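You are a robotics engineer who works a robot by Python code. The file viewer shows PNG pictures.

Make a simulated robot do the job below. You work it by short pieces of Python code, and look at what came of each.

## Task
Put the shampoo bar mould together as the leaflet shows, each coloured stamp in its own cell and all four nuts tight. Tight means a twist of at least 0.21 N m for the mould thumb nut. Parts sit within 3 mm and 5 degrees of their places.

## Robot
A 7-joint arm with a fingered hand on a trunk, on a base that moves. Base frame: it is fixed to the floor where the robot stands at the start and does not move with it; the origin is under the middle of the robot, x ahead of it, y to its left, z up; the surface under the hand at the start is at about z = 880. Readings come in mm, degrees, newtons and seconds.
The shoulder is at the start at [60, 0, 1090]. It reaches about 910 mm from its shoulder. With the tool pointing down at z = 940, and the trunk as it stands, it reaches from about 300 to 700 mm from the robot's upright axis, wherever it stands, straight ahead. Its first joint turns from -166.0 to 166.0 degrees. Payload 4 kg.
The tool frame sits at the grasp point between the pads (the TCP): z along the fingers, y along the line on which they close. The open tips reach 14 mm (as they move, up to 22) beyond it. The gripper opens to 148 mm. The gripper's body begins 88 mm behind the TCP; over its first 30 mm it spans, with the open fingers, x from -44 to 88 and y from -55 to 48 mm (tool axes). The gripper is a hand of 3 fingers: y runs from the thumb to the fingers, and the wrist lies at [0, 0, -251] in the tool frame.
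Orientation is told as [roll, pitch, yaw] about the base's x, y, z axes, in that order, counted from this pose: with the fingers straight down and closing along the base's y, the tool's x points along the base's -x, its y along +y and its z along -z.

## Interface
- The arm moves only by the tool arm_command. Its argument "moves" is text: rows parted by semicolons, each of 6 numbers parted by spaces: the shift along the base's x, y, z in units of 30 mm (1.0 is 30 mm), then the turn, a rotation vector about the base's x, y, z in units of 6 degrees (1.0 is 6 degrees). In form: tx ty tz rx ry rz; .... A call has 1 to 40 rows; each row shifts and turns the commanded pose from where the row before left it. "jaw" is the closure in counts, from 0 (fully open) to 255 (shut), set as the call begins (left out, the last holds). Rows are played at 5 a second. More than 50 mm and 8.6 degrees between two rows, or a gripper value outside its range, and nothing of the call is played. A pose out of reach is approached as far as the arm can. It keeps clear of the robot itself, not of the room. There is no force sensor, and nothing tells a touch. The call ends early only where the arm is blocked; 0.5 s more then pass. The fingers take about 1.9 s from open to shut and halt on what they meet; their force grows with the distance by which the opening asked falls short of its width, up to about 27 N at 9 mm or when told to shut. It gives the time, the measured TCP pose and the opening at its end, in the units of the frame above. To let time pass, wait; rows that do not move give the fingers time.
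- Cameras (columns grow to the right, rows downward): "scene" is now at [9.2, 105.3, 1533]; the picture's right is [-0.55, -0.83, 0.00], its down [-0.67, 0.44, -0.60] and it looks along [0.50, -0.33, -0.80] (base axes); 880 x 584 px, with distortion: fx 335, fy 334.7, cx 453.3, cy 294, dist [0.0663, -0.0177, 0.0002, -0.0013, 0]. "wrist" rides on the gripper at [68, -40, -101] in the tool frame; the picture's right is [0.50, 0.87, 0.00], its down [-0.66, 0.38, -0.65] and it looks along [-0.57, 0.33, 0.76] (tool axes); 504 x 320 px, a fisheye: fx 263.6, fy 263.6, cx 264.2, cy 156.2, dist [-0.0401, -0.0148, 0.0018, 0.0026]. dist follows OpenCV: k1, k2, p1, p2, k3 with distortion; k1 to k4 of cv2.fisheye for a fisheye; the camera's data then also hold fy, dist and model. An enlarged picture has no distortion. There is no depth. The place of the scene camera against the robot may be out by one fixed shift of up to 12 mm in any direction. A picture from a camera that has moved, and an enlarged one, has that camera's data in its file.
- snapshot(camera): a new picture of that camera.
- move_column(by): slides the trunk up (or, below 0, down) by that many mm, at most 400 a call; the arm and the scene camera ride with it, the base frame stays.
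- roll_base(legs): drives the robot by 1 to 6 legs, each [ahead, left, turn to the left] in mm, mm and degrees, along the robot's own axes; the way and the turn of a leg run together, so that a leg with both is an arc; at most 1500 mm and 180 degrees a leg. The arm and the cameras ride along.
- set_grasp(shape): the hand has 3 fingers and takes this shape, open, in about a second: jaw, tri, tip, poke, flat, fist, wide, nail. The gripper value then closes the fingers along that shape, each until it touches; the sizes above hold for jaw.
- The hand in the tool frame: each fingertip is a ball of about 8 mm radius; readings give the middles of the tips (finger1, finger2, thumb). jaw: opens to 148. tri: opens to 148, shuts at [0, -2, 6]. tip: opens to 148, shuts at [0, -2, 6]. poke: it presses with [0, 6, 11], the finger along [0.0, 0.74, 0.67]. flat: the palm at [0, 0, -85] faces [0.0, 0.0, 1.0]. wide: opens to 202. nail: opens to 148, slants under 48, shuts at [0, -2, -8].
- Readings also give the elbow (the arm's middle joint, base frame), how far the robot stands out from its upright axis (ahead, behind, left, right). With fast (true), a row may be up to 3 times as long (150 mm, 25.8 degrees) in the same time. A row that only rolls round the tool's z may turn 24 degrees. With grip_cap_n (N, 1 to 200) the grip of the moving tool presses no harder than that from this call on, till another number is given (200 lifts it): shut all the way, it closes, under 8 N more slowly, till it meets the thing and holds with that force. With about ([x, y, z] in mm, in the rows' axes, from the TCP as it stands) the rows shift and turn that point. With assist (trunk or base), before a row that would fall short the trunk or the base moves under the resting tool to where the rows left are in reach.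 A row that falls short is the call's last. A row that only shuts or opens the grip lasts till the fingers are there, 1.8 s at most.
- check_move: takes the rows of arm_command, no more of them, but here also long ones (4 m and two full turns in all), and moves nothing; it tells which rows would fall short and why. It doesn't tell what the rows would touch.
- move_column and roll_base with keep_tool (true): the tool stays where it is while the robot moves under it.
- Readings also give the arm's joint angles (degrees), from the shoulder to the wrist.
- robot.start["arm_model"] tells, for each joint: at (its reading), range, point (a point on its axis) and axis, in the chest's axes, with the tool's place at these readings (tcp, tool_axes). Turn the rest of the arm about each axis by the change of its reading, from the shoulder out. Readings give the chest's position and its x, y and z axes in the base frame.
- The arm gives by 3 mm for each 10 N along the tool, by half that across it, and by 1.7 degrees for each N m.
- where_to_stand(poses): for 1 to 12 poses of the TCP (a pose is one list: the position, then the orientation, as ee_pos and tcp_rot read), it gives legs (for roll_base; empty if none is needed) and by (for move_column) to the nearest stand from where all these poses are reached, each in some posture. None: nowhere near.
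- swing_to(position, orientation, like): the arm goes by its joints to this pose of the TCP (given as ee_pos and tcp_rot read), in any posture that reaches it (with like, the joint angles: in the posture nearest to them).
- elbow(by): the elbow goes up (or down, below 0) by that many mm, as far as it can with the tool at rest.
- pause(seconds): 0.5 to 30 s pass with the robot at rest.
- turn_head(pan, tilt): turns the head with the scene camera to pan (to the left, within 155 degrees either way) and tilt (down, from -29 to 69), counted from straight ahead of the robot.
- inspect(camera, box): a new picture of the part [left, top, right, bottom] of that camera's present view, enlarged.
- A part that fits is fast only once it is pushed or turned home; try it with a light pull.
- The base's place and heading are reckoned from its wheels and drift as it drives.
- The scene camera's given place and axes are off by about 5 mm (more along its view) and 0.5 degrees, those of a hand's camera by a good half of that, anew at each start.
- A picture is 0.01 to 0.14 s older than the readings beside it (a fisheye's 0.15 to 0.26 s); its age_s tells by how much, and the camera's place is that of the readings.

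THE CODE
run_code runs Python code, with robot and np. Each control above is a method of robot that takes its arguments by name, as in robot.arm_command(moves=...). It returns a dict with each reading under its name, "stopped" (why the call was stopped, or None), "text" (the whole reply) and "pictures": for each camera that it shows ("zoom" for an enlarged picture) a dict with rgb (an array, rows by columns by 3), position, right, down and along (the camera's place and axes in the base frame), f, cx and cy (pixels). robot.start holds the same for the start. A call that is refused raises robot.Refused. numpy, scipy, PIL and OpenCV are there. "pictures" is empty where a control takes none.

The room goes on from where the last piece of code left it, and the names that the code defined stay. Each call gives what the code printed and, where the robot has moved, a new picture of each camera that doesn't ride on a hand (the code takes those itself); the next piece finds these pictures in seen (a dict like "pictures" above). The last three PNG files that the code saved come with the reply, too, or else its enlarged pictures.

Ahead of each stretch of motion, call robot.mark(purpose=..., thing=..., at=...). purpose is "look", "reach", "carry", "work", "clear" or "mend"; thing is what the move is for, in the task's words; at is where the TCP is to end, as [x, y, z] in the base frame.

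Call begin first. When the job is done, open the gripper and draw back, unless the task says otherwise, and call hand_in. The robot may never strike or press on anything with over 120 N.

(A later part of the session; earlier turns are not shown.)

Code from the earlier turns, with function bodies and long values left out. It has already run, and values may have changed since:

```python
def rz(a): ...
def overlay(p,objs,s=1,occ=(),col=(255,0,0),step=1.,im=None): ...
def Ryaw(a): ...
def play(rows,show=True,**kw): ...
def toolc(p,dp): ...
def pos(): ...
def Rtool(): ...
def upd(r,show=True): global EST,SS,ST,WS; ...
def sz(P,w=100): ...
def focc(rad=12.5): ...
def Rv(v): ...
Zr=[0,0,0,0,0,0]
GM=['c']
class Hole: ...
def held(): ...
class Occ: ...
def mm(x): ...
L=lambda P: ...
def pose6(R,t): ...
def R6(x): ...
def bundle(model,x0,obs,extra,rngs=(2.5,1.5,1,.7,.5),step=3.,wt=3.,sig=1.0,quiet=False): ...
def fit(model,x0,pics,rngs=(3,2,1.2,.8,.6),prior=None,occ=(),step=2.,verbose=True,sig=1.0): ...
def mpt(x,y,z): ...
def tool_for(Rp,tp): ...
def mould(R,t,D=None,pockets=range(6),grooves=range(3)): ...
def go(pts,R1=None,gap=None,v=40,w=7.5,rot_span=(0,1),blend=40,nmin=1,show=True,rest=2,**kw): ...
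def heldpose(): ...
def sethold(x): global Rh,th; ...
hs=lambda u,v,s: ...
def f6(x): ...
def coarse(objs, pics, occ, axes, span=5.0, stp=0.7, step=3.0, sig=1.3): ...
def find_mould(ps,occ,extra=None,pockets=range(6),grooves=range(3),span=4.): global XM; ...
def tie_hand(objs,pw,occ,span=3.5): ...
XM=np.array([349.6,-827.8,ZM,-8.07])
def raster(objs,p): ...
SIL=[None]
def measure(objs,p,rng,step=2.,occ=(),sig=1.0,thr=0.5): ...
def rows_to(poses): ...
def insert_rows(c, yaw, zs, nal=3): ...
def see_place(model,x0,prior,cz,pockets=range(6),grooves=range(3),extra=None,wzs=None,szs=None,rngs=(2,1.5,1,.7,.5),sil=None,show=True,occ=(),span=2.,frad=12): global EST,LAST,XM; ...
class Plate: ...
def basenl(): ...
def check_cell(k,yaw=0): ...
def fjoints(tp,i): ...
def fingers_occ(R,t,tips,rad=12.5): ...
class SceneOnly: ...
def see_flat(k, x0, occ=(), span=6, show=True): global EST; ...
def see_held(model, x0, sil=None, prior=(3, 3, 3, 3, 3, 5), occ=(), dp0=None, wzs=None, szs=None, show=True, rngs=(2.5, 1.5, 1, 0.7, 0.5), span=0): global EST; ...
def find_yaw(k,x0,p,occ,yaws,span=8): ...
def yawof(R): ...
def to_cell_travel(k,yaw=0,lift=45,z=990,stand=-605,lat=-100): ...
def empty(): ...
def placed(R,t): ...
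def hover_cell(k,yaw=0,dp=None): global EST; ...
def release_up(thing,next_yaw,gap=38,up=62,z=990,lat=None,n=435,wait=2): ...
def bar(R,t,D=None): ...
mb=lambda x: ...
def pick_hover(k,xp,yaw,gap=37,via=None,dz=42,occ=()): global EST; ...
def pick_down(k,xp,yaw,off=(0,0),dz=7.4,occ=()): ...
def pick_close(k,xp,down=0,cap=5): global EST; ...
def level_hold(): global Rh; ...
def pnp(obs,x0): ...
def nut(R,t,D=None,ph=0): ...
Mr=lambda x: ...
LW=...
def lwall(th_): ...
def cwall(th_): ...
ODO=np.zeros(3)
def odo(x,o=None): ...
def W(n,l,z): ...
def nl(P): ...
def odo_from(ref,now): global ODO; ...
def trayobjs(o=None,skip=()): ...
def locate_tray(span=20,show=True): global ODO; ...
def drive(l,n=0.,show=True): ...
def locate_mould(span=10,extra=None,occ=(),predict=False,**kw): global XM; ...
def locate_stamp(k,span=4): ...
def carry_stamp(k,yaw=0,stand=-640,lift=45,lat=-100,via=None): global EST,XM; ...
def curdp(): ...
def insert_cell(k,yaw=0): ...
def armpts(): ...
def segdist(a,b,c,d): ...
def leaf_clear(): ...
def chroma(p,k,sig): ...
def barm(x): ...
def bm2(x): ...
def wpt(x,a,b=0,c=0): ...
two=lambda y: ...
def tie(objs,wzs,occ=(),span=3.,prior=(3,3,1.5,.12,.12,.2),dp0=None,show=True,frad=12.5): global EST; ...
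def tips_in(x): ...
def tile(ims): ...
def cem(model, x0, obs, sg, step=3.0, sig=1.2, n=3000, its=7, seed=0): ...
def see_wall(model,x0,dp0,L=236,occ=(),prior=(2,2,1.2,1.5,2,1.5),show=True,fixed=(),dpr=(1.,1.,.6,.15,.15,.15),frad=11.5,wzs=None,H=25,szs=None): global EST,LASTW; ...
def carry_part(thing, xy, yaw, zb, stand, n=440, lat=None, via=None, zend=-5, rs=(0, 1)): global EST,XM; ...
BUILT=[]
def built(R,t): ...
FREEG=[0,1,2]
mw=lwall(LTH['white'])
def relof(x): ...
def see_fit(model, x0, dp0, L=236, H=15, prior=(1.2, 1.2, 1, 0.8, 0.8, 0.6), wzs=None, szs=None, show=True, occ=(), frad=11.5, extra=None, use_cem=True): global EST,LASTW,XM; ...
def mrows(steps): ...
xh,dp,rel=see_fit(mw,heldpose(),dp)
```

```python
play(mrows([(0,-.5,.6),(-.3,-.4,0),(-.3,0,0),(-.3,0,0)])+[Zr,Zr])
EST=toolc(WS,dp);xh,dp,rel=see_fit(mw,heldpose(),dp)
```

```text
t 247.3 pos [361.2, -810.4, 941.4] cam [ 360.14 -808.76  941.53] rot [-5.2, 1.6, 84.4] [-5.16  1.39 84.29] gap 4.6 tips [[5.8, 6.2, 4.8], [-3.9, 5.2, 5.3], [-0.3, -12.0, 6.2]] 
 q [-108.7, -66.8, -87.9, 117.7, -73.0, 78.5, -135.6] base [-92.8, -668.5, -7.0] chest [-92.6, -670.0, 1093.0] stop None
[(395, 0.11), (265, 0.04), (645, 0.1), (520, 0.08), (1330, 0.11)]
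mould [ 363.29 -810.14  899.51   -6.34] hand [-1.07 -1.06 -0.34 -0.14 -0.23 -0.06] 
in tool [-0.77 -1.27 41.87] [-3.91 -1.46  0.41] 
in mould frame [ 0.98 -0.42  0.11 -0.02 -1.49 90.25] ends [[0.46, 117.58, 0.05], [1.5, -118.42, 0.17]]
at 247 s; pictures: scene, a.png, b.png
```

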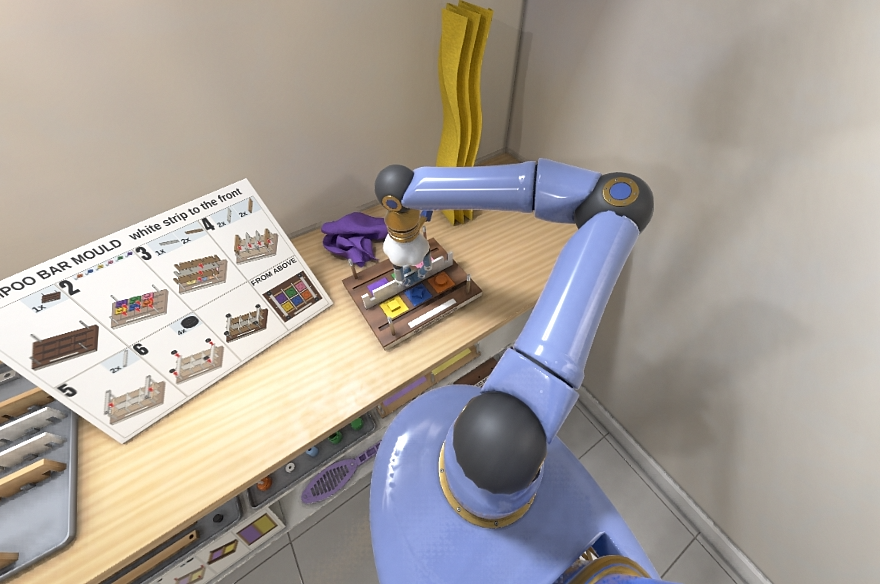

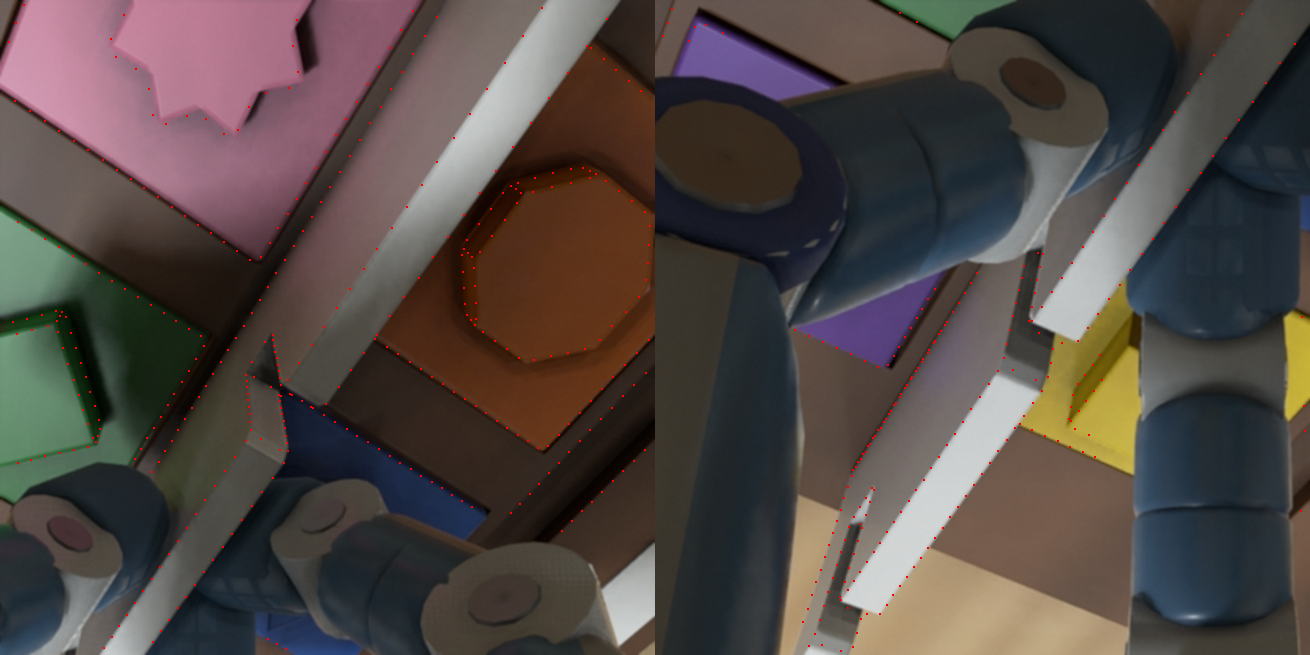

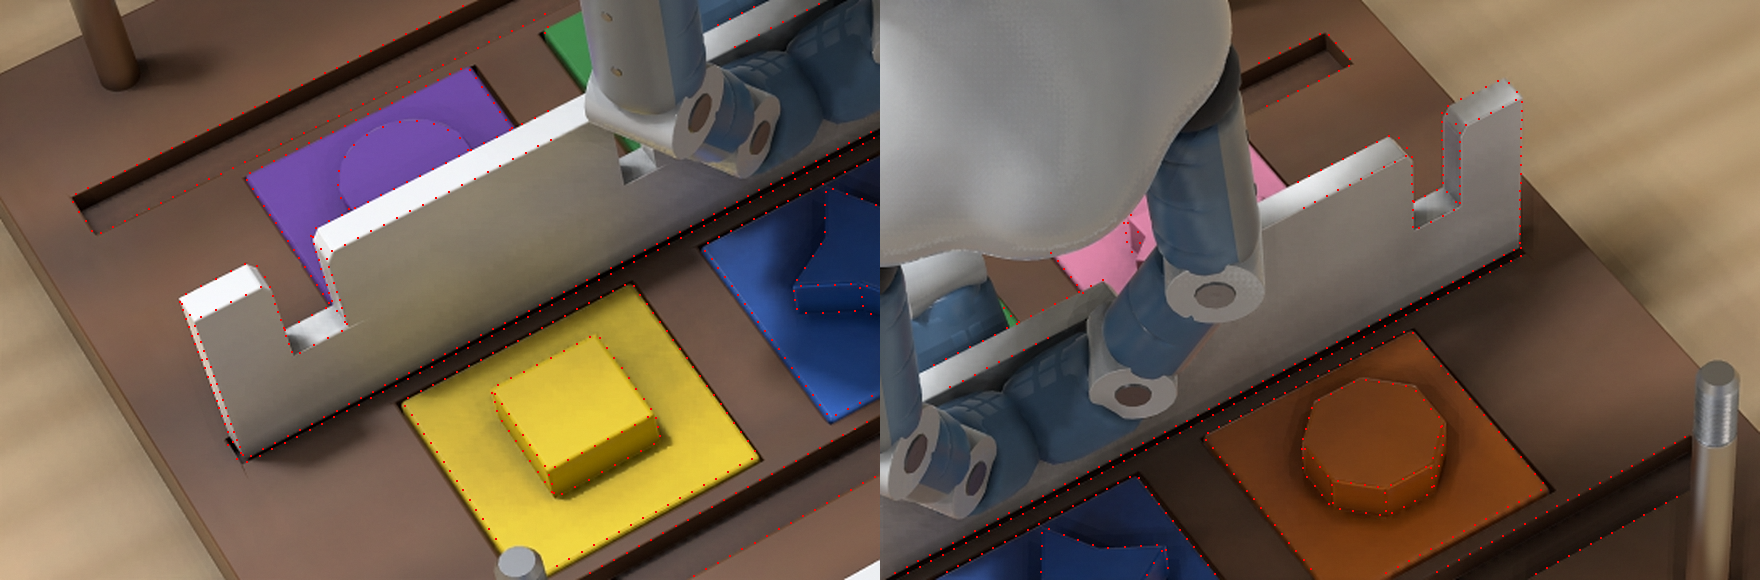

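```python
play(mrows([(0,0,1.6),(-.3,.1,1.0,-.1),(-.3,.1,0,-.05)])+[Zr,Zr])
EST=toolc(WS,dp);xh,dp,rel=see_fit(mw,heldpose(),dp)
```

```text
t 248.4 pos [361.0, -811.1, 942.9] cam [ 360.73 -809.6   941.95] rot [-5.0, 1.4, 84.4] [-5.06  1.42 84.31] gap 4.6 tips [[5.8, 6.2, 4.8], [-3.9, 5.2, 5.3], [-0.3, -12.0, 6.2]] 
 q [-108.7, -66.7, -87.8, 117.5, -72.8, 78.7, -135.8] base [-92.8, -668.5, -7.0] chest [-92.3, -670.0, 1092.9] stop None
[(442, 0.09), (247, 0.04), (643, 0.1), (496, 0.08), (1322, 0.1)]
mould [ 363.2  -810.25  899.57   -6.34] hand [-1.64 -0.28  0.29 -0.21 -0.13 -0.01] 
in tool [-0.86 -0.64 42.33] [-4.96 -1.64  0.48] 
in mould frame [ 0.36 -0.36  0.56  0.05 -0.26 90.24] ends [[-0.14, 117.64, 0.66], [0.86, -118.36, 0.46]]
at 248 s; pictures: scene, a.png, b.png
```

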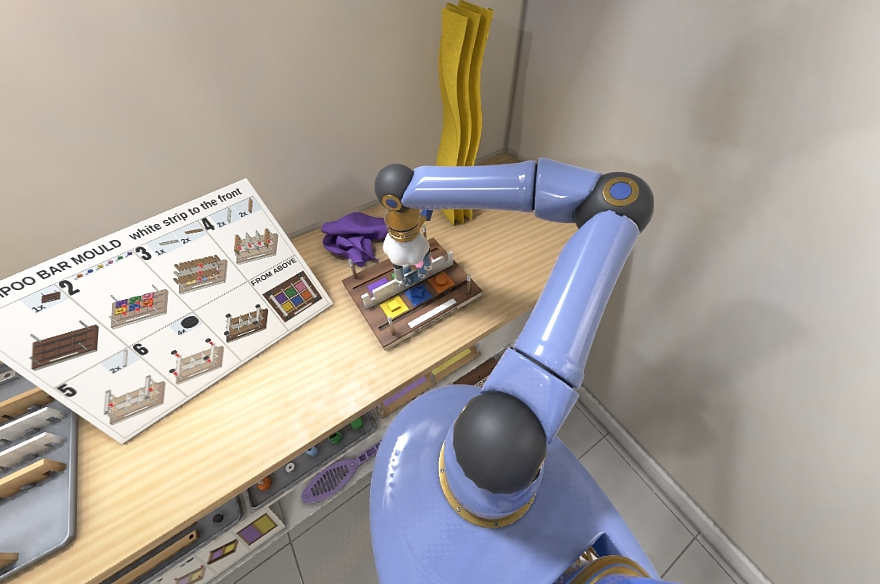

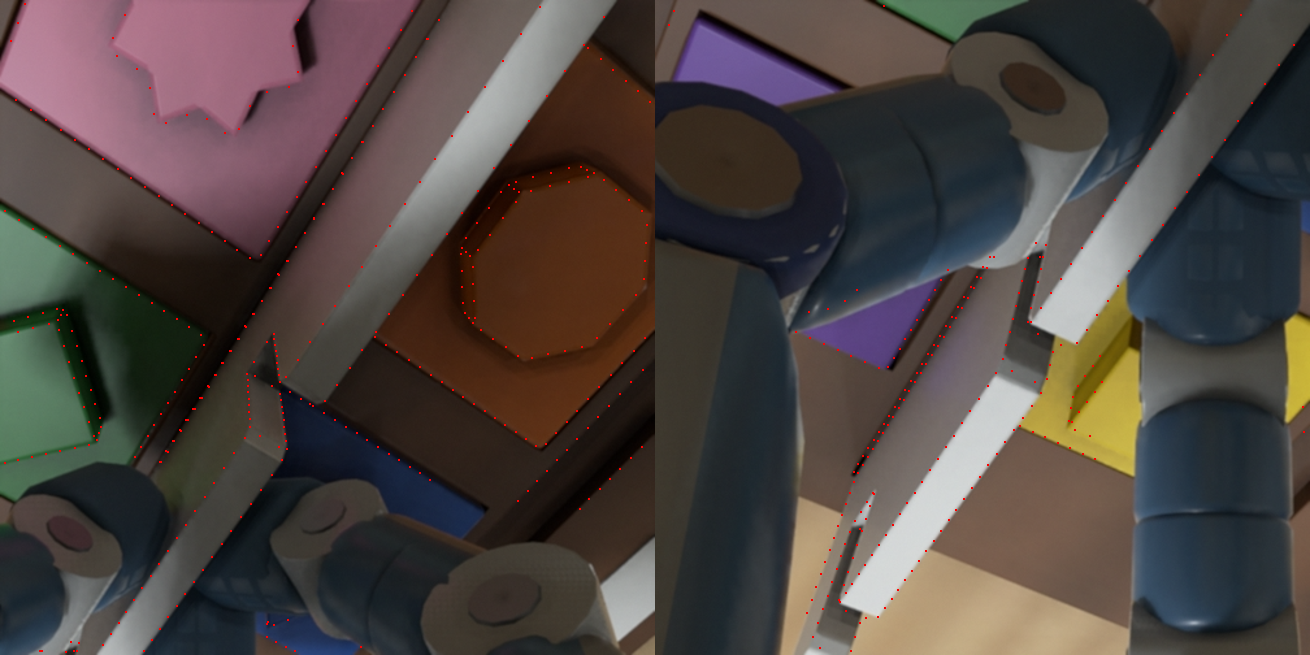

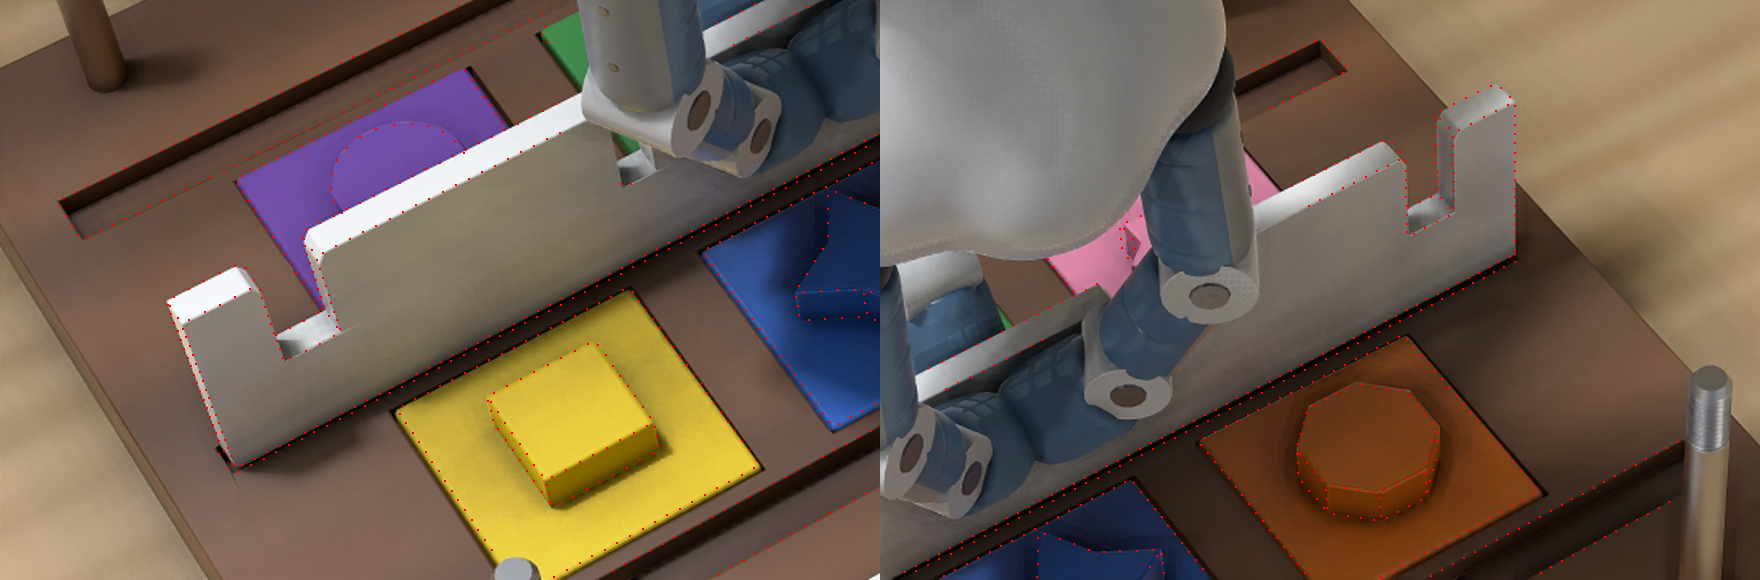

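```python
play(mrows([(-.4,.25,0,-.27)])+[Zr,Zr])
EST=toolc(WS,dp);xh,dp,rel=see_fit(mw,heldpose(),dp)
```

```text
t 249.1 pos [360.0, -810.2, 942.9] cam [ 359.43 -809.65  943.46] rot [-4.9, 1.4, 83.8] [-4.98  1.44 83.86] gap 4.6 tips [[5.8, 6.2, 4.8], [-3.9, 5.2, 5.3], [-0.3, -12.0, 6.2]] 
 q [-108.6, -66.5, -87.7, 117.6, -72.6, 78.6, -135.2] base [-92.8, -668.5, -7.0] chest [-92.3, -670.0, 1092.9] stop None
[(437, 0.14), (261, 0.06), (634, 0.09), (490, 0.07), (1319, 0.1)]
mould [ 363.32 -810.22  899.53   -6.36] hand [-1.41  0.73 -1.12 -0.03 -0.23 -0.07] 
in tool [-0.49 -0.96 41.41] [-4.97 -1.52  0.4 ] 
in mould frame [-0.69  0.17  1.66  0.09 -0.25 89.81] ends [[-0.3, 118.17, 1.84], [-1.08, -117.83, 1.47]]
at 249 s; pictures: scene, a.png, b.png
```

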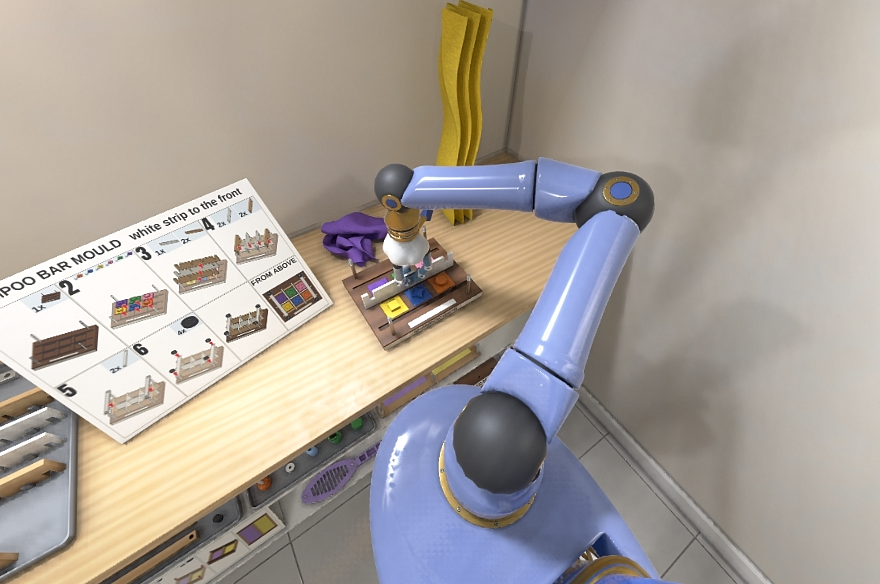

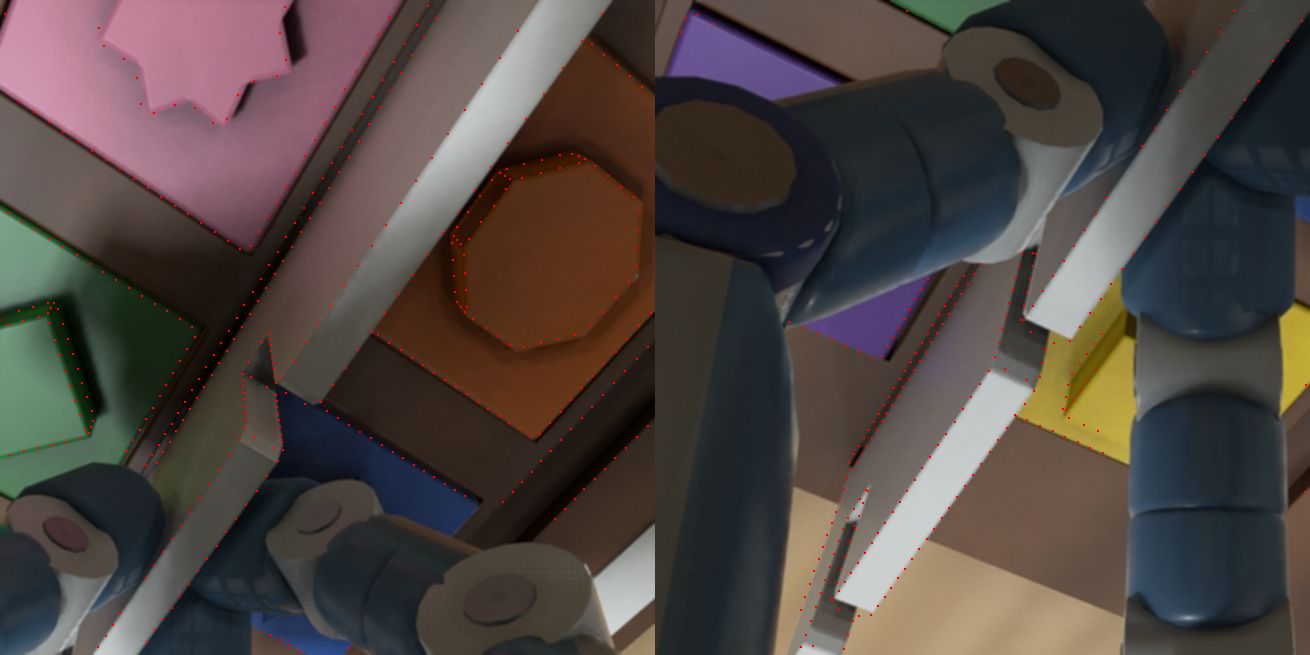

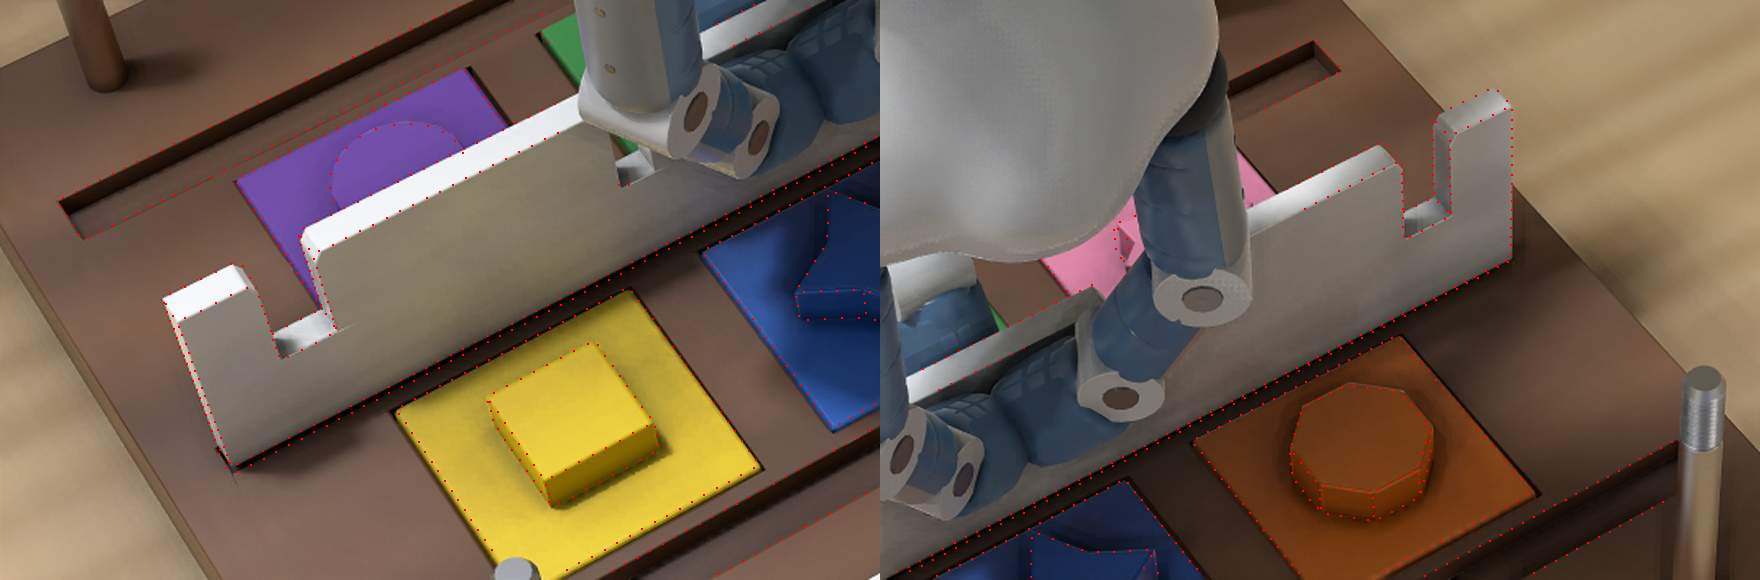

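```python
def wall_pose(gx,y,zl,pitch,L=236,x=0.,e=1):
    # long wall over groove gx: low end (e=+1 left) at height zl, the other end higher by pitch mm
    a=np.degrees(np.arcsin(pitch/L));R=rz(XM[3])@Rv([-e*a,0,0])@rz(90)
    return R,mpt(gx+x,y+e*L/2,zl)-R@[e*L/2,0,0]
def wall_rows(seq,gx,**kw): return rows_to([tool_for(*wall_pose(gx,y,zl,p,x=x,**kw)) for x,y,zl,p in seq])
play(wall_rows([(0,-.7,1.6,4),(0,-1.3,1.2,8),(0,-1.3,0,8),(0,-1.3,-1.2,8),(0,-1.3,-2.2,8)],0)+[Zr,Zr])
EST=toolc(WS,dp);xh,dp,rel=see_fit(mw,heldpose(),dp,prior=(1.2,1.2,1.2,1,1,.6))
```

```text
t 250.6 pos [359.8, -810.4, 942.7] cam [ 360.19 -808.51  943.39] rot [-4.4, 3.3, 83.8] [-4.47  3.19 83.74] gap 4.6 tips [[5.8, 6.2, 4.8], [-3.9, 5.2, 5.3], [-0.3, -12.0, 6.2]] 
 q [-110.0, -65.5, -88.5, 117.3, -72.8, 79.4, -134.4] base [-92.8, -668.5, -7.0] chest [-92.3, -670.0, 1092.9] stop None
[(425, 0.09), (243, 0.06), (625, 0.1), (494, 0.07), (1302, 0.11)]
mould [ 363.24 -810.24  899.51   -6.35] hand [-1.72 -0.26 -1.15  0.11 -0.2   0.02] 
in tool [-0.45 -1.04 41.28] [-4.96 -1.41  0.38] 
in mould frame [-0.5  -0.8   1.7  -1.63  0.3  89.78] ends [[-0.06, 117.15, -1.66], [-0.94, -118.76, 5.06]]
at 251 s; pictures: scene, a.png, b.png
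```

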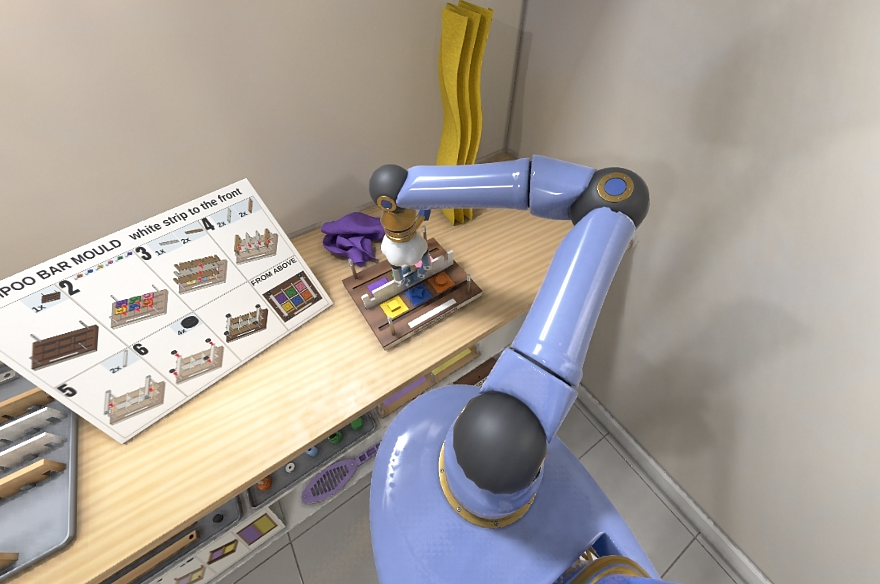

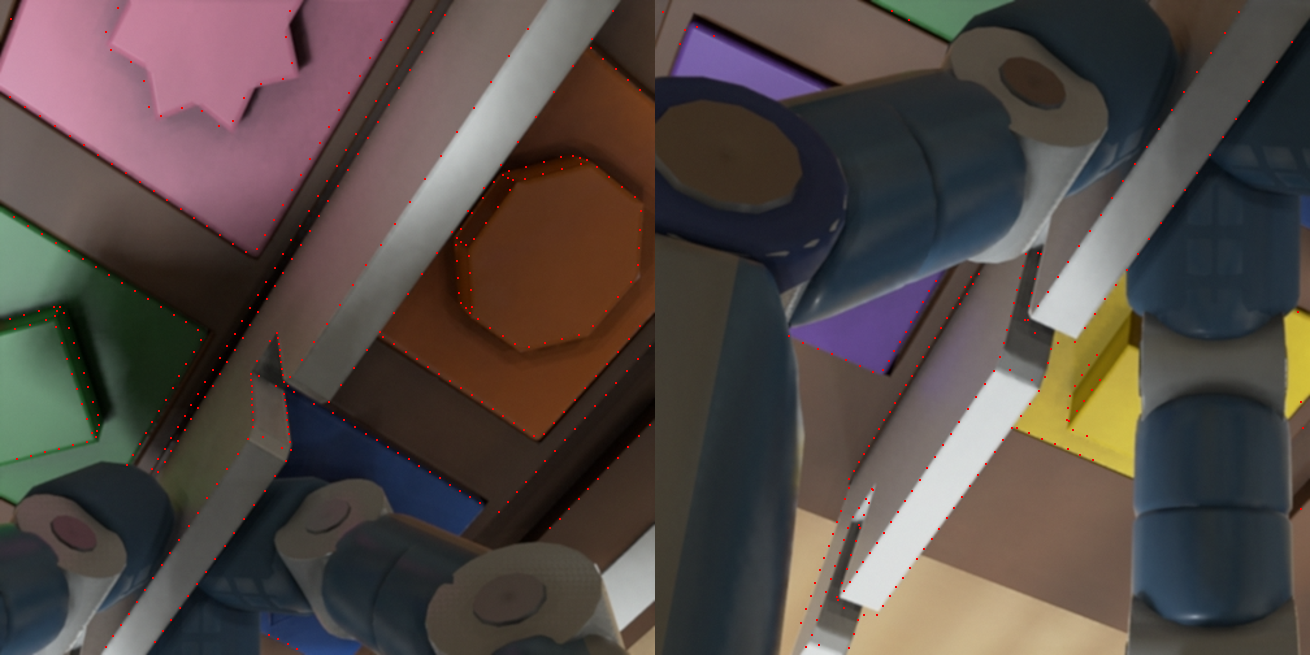

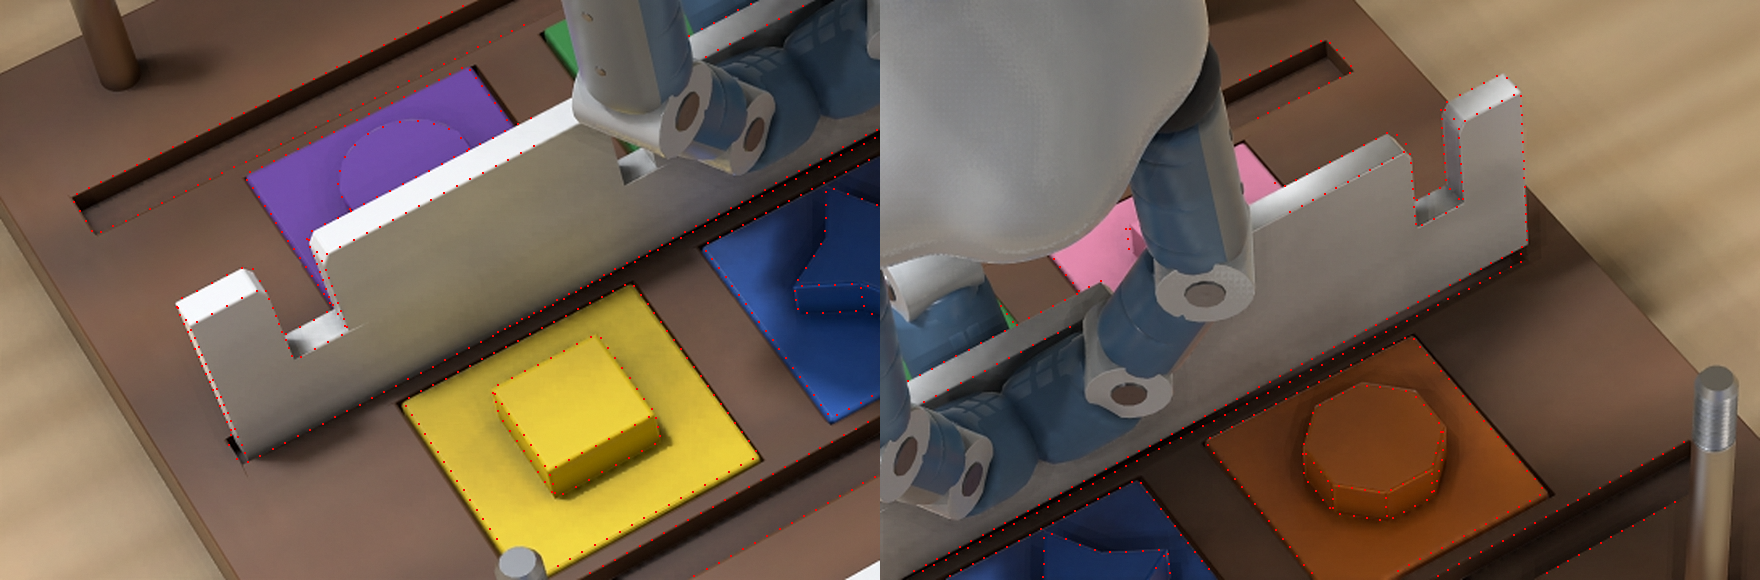

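```python
play(wall_rows([(0,0,-3,6.7),(0,.6,-4.2,6.3),(0,.6,-4.5,4.6),(0,.4,-4.7,3),(0,.2,-5,1.3),(0,0,-5.3,0)],0)+[Zr,Zr])
EST=toolc(WS,dp);xh,dp,rel=see_fit(mw,heldpose(),dp,prior=(1.2,1.2,1.5,1,1,.6))
```

```text
t 252.3 pos [358.8, -810.6, 936.2] cam [ 360.67 -810.04  936.56] rot [-4.9, 1.7, 84.3] [-4.95  1.55 84.34] gap 4.6 tips [[5.8, 6.2, 4.8], [-3.9, 5.2, 5.3], [-0.3, -12.0, 6.2]] 
 q [-108.9, -66.7, -88.7, 117.8, -73.3, 78.0, -135.5] base [-92.8, -668.5, -6.9] chest [-92.4, -669.9, 1092.9] stop None
[(363, 0.1), (242, 0.04), (588, 0.09), (456, 0.1), (1221, 0.13)]
mould [ 363.25 -810.15  899.68   -6.39] hand [-2.09  0.5   0.16 -0.17 -0.21  0.11] 
in tool [-1.02 -1.12 41.9 ] [-4.33 -1.84  0.77] 
in mould frame [ 0.19 -0.05 -4.61  0.18 -0.85 90.16] ends [[-0.15, 117.95, -4.25], [0.53, -118.05, -4.97]]
at 252 s; pictures: scene, a.png, b.png
```

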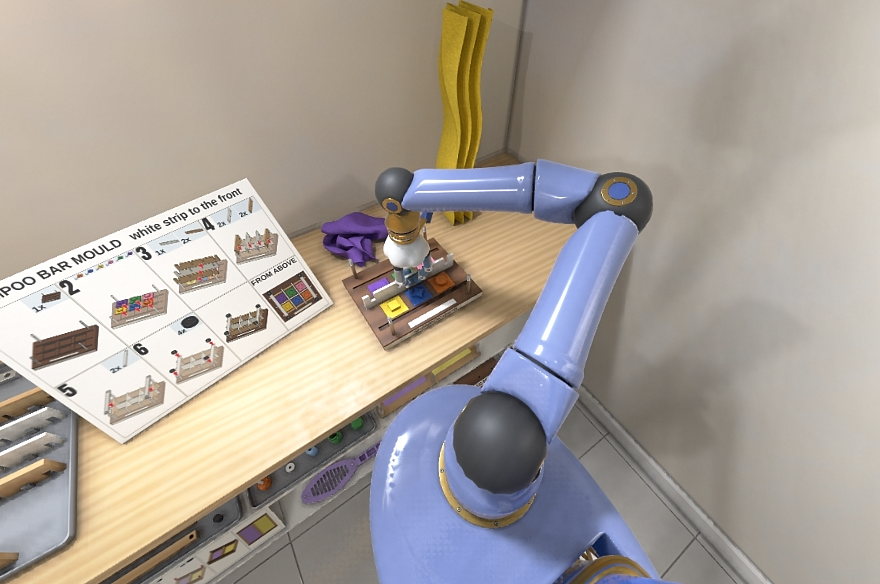

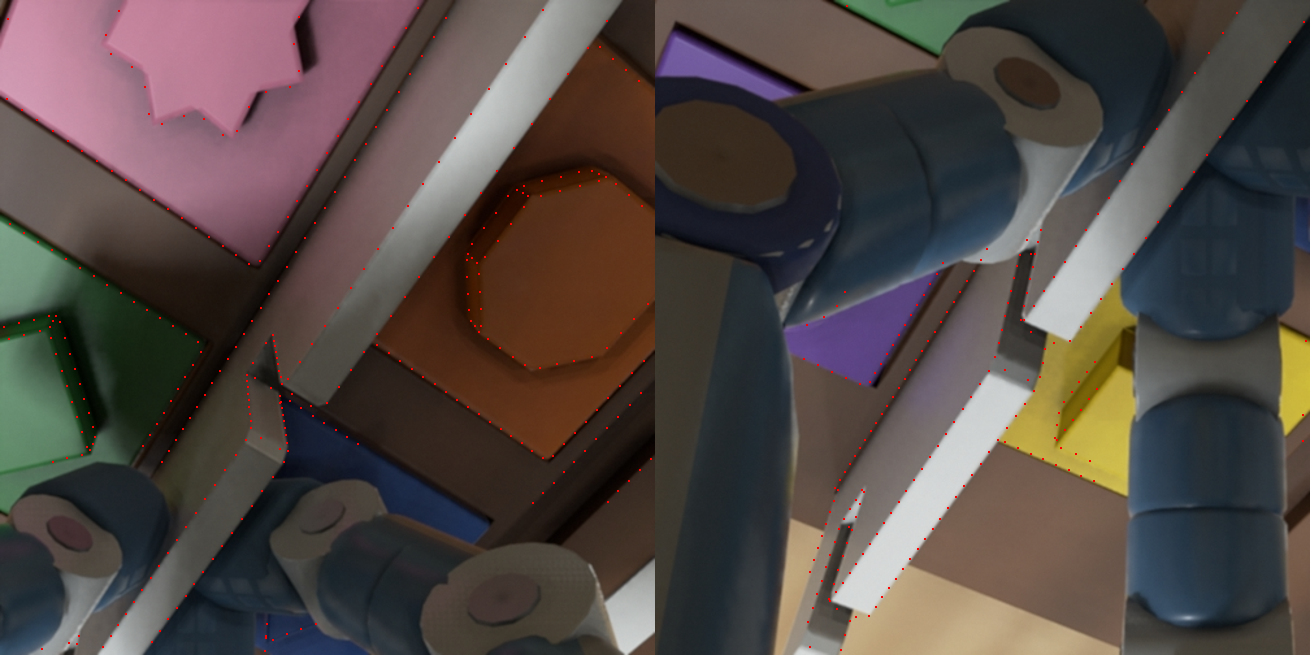

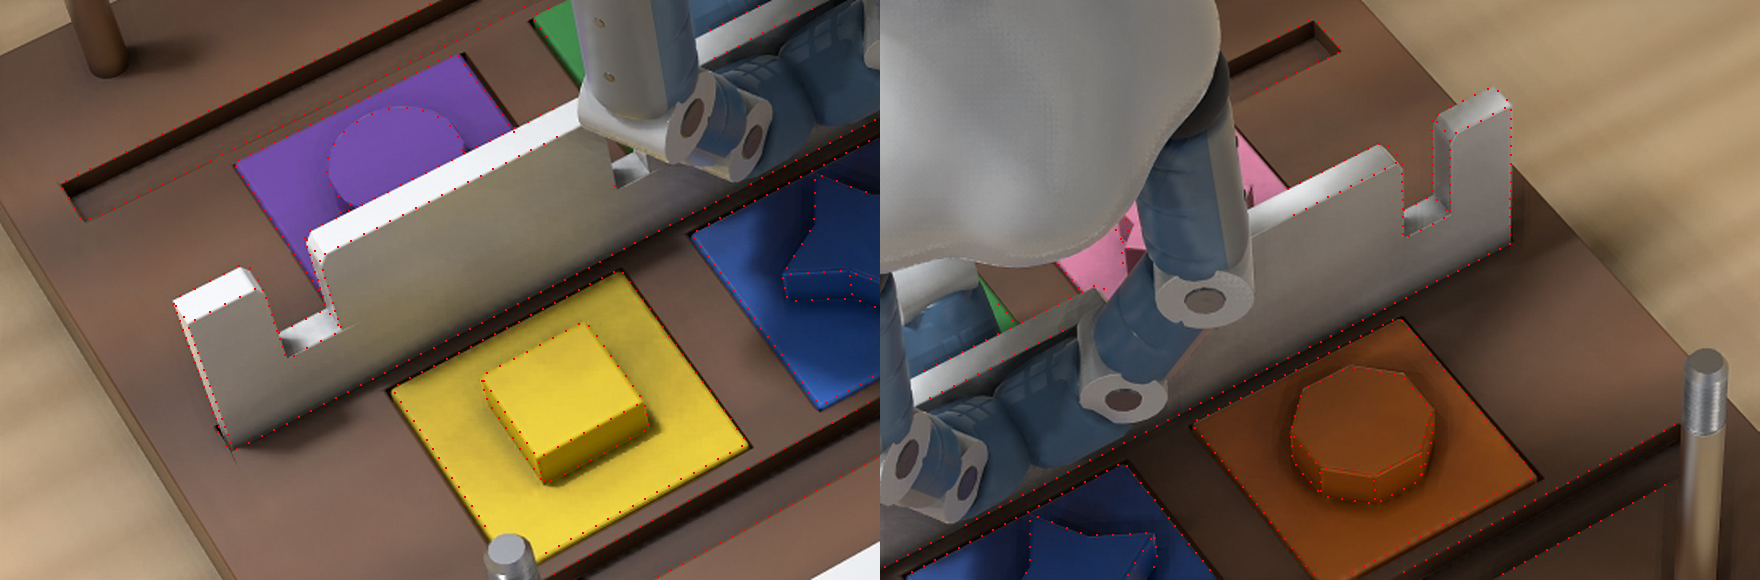

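```python
release_up('white long wall',LW['front'][5]+ODO[2],gap=32,up=45,z=1000,lat=-100,wait=3)
def check_part(model,x0,L=236,prior=(1,1,1,2,1,.5),H=20):
    # seated part against the mould, scene camera only
    global XM
    x0=np.array(x0,float);O_=focc(13)+[Plate()];GM[0]='h';SIL[0]=None
    ab=lambda r,m:pose6(rz(m[3])@R6(r),m[:3]+rz(m[3])@r[:3]);xa=ab(x0,XM)
    ps=[sz(wpt(xa,a,0,H),max(L*.3,60)) for a in (L*.31,-L*.31)]+[sz(mpt(0,0,0),150)]
    M=lambda x:model(ab(x[:6],x[6:]))+mould(rz(x[9]),x[6:9],None,[],FREEG)+built(rz(x[9]),x[6:9])
    x=cem(lambda r:model(ab(r,XM)),x0,[((lambda r,q=q:q),O_+built(rz(XM[3]),XM[:3])) for q in ps[:2]],prior,n=1500)
    X0_=np.r_[x0,XM];x,sd=bundle(M,np.r_[x,XM],[((lambda x,q=q:q),O_) for q in ps],lambda x:(x-X0_)/np.r_[prior,1,1,.2,.3],(1,.7,.5),2.)
    XM=x[6:].copy();print('rel',x[:6],'sd',sd[:6],'mould',XM);tile([overlay(q,M(x),1,O_,step=3) for q in ps[:2]]).save('b.png');return x[:6]
FREEG=[0,2]
r_=check_part(mw,[0,0,-5,0,0,90]);BUILT.append((mw,r_))
```

```text
t 255.5 pos [338.3, -821.5, 999.8] cam [ 338.   -821.62  999.8 ] rot [0.1, -0.1, 81.3] [ 0.14 -0.08 81.28] gap 32.2 tips [[21.4, 11.5, 6.4], [-19.7, 11.5, 6.6], [-0.3, -24.4, 6.2]] 
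 q [-105.7, -63.1, -81.6, 112.1, -62.0, 87.2, -139.3] base [-92.8, -668.5, -7.0] chest [-92.3, -669.9, 1092.7] stop None
[(588, 0.08), (429, 0.1), (1257, 0.12)]
rel [ 0.32 -0.17 -4.39  0.   -0.1  90.08] sd [0.26 0.11 0.28 0.08 0.18 0.06] mould [ 363.27 -810.19  899.57   -6.4 ]
at 256 s; pictures: scene, b.png
```

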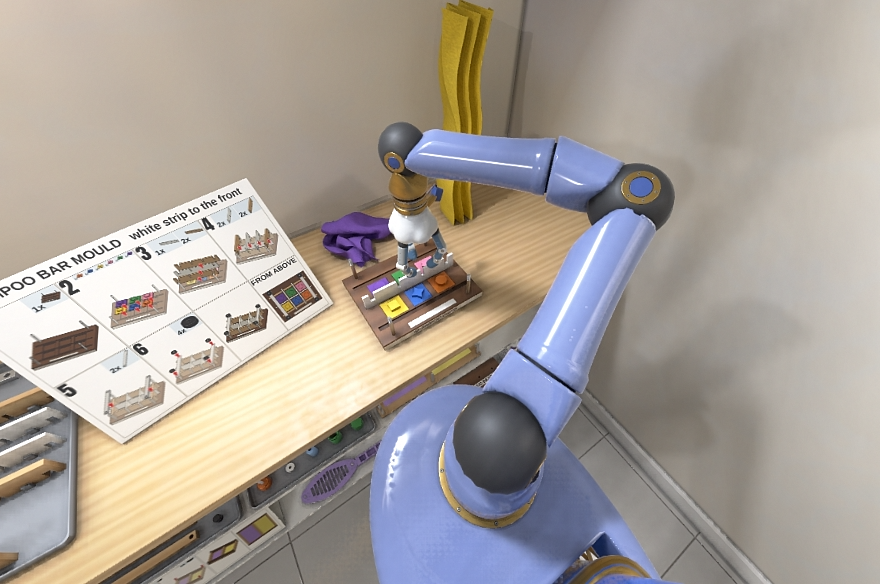

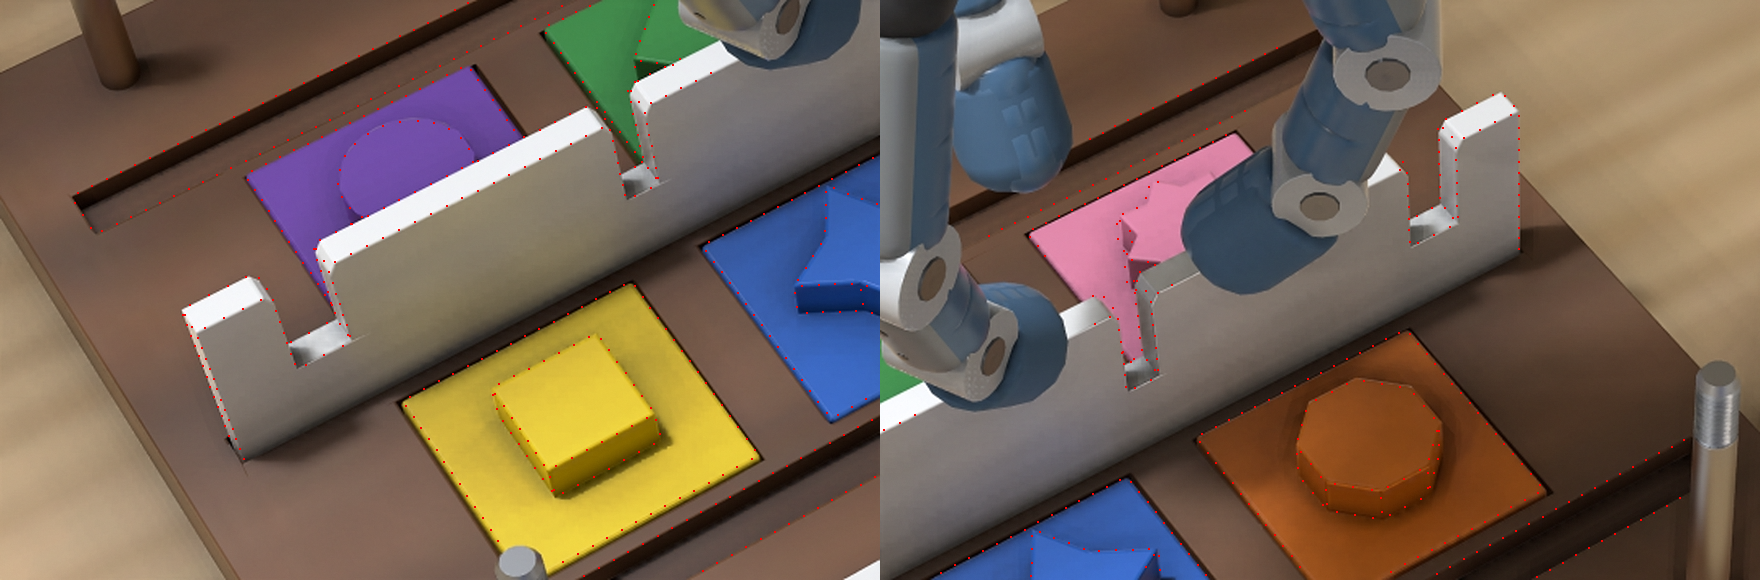

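```python
def locate_flat(model,x0,L=236,H=25,occ=(),sg=(2,2,1),show=True,szs=None):
    x0=np.array(x0,float);ps=[sz(P,w) for P,w in (szs or [(wpt(x0,a,0,H),max(L*.33,60)) for a in (L*.28,-L*.28)])];GM[0]='h';SIL[0]=None;O_=focc(13)+list(occ)
    M=lambda y:model([y[0],y[1],x0[2],x0[3],x0[4],y[2]]);y0=x0[[0,1,5]]
    y=cem(M,y0,[((lambda y,q=q:q),O_) for q in ps],sg,n=1200);y=fit(M,y,ps,(1,.7,.5),[3,3,1],O_,1.5);print('shift',y-y0)
    if show: tile([overlay(q,M(y),1,O_,step=3) for q in ps]).save('b.png')
    x=x0.copy();x[[0,1,5]]=y;return x
mwood=lwall(10.05)
robot.mark(purpose='reach',thing='wooden long wall',at=list(map(float,odo(LW['front'])[:3]+[0,0,40])))
drive(135);locate_tray()
xw=locate_flat(mwood,odo(LW['front']))
```

```text
t 260.5 pos [445.6, -5.3, 1000.0] cam [445.65  -6.73 999.11] rot [0.3, -0.1, 81.0] [ 0.17 -0.08 80.9 ] gap 32.2 tips [[21.4, 11.5, 6.4], [-19.7, 11.5, 6.6], [-0.3, -24.4, 6.2]] 
 q [-105.8, -63.2, -81.7, 112.1, -61.9, 87.2, -139.3] base [13.1, 148.2, -7.8] chest [15.7, 148.7, 1092.8] stop None
drift [-10.21   6.85   1.79] robot at [  9.65 143.88] heading -1.287285168299005
[(438, 0.07), (417, 0.08)]
fit [356.7   39.7   81.58] sd [0.02 0.02 0.02]
shift [-0.18  0.03 -0.01]
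at 261 s; pictures: scene, c.png, b.png
```

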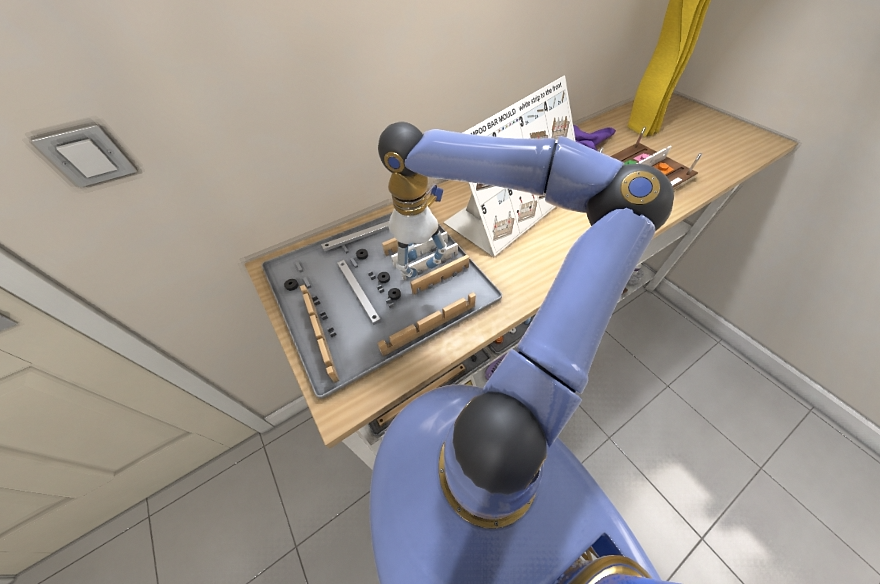

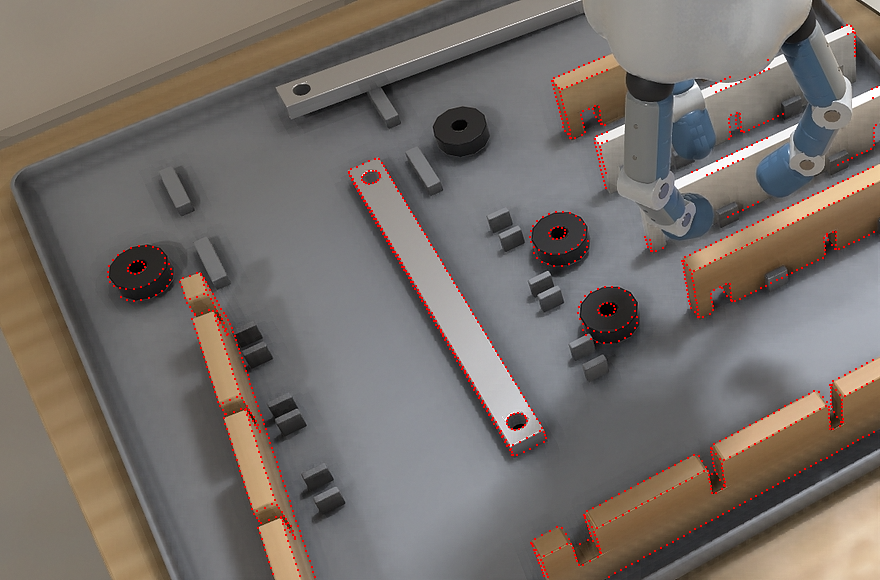

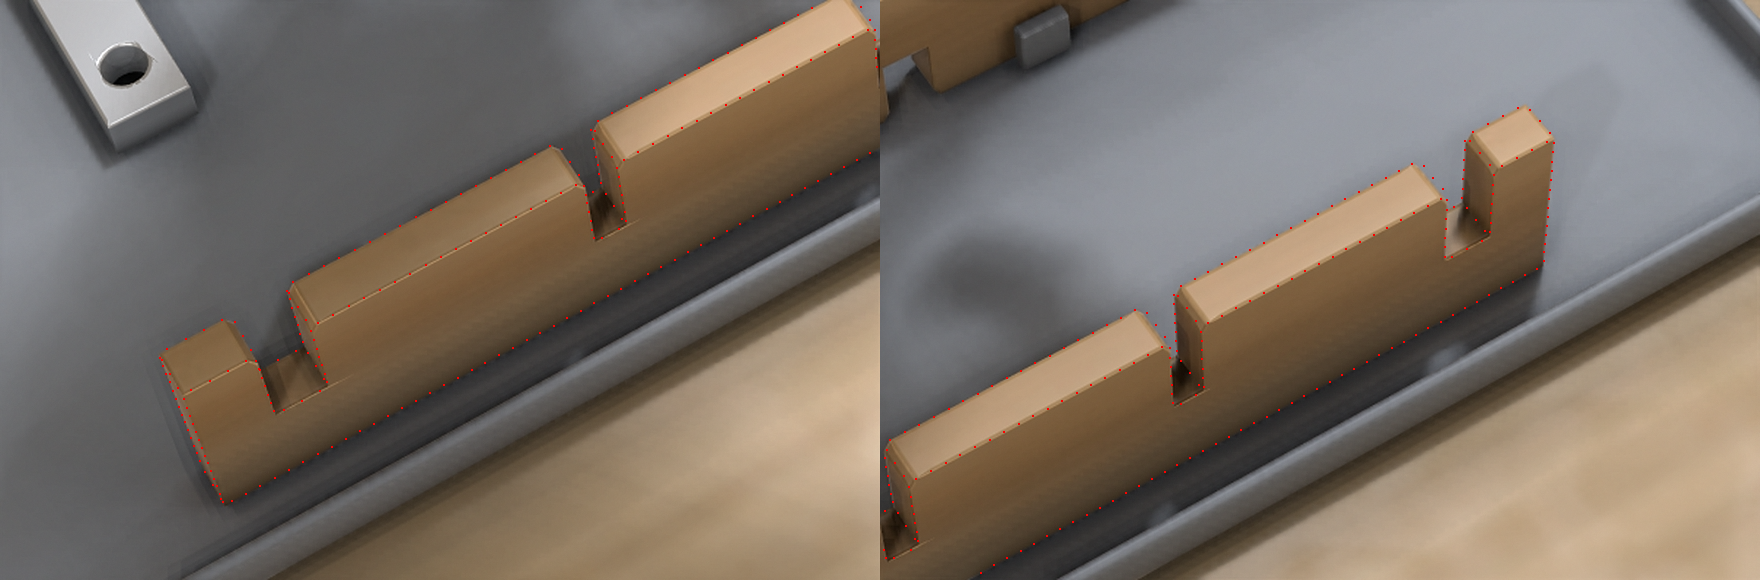

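```python
def reach_wall(xw,model,off=5.3,z=39.5,gap=36,a=0,H=44.8,via=None,fixed=(),rs=(0,.6),side=1,up=48):
    global EST
    EST=toolc(WS,np.array([-1.4,.6,-.2,0,0,0]));t=wpt(xw,a,side*off,z);R=Ryaw(xw[5]+(0 if side>0 else -180))
    go((via or [])+[t+[0,0,up],t],R,gap=gap,v=26,blend=24,rot_span=rs)
    dp=tie(model(xw)+list(fixed),[(wpt(xw,a-side*35,side*10,H-5),150),(wpt(xw,a+side*50,0,H-5),130)],span=3,dp0=[-1.4,.6,-.2,0,0,0])
    print('tool in wall',(pos()-xw[:3])@R6(xw),tips_in(xw),yawof(Rtool())-xw[5]);return dp
dp=reach_wall(xw,mwood)
```

```text
t 262.8 pos [350.5, 39.7, 921.5] cam [351.14  40.43 921.91] rot [0.0, 0.0, 81.3] [ 0.15  0.08 81.2 ] gap 36.6 tips [[23.3, 12.7, 6.3], [-22.5, 13.2, 5.9], [-0.5, -26.3, 6.0]] 
 q [-96.8, -64.6, -83.5, 137.9, -67.8, 75.7, -125.6] base [13.0, 147.9, -7.8] chest [15.4, 147.6, 1091.2] stop None
[(196, 0.04), (266, 0.04)]
hand [-0.79  1.12 -0.13  0.15 -0.03  0.06] sd [0.06 0.13 0.21]
tool in wall [ 0.91  6.56 39.42] [[-22.3, 19.4, 33.1], [23.5, 19.6, 33.6], [1.3, -19.7, 33.4]] -0.3183083992255149
at 263 s; pictures: scene, a.png
```

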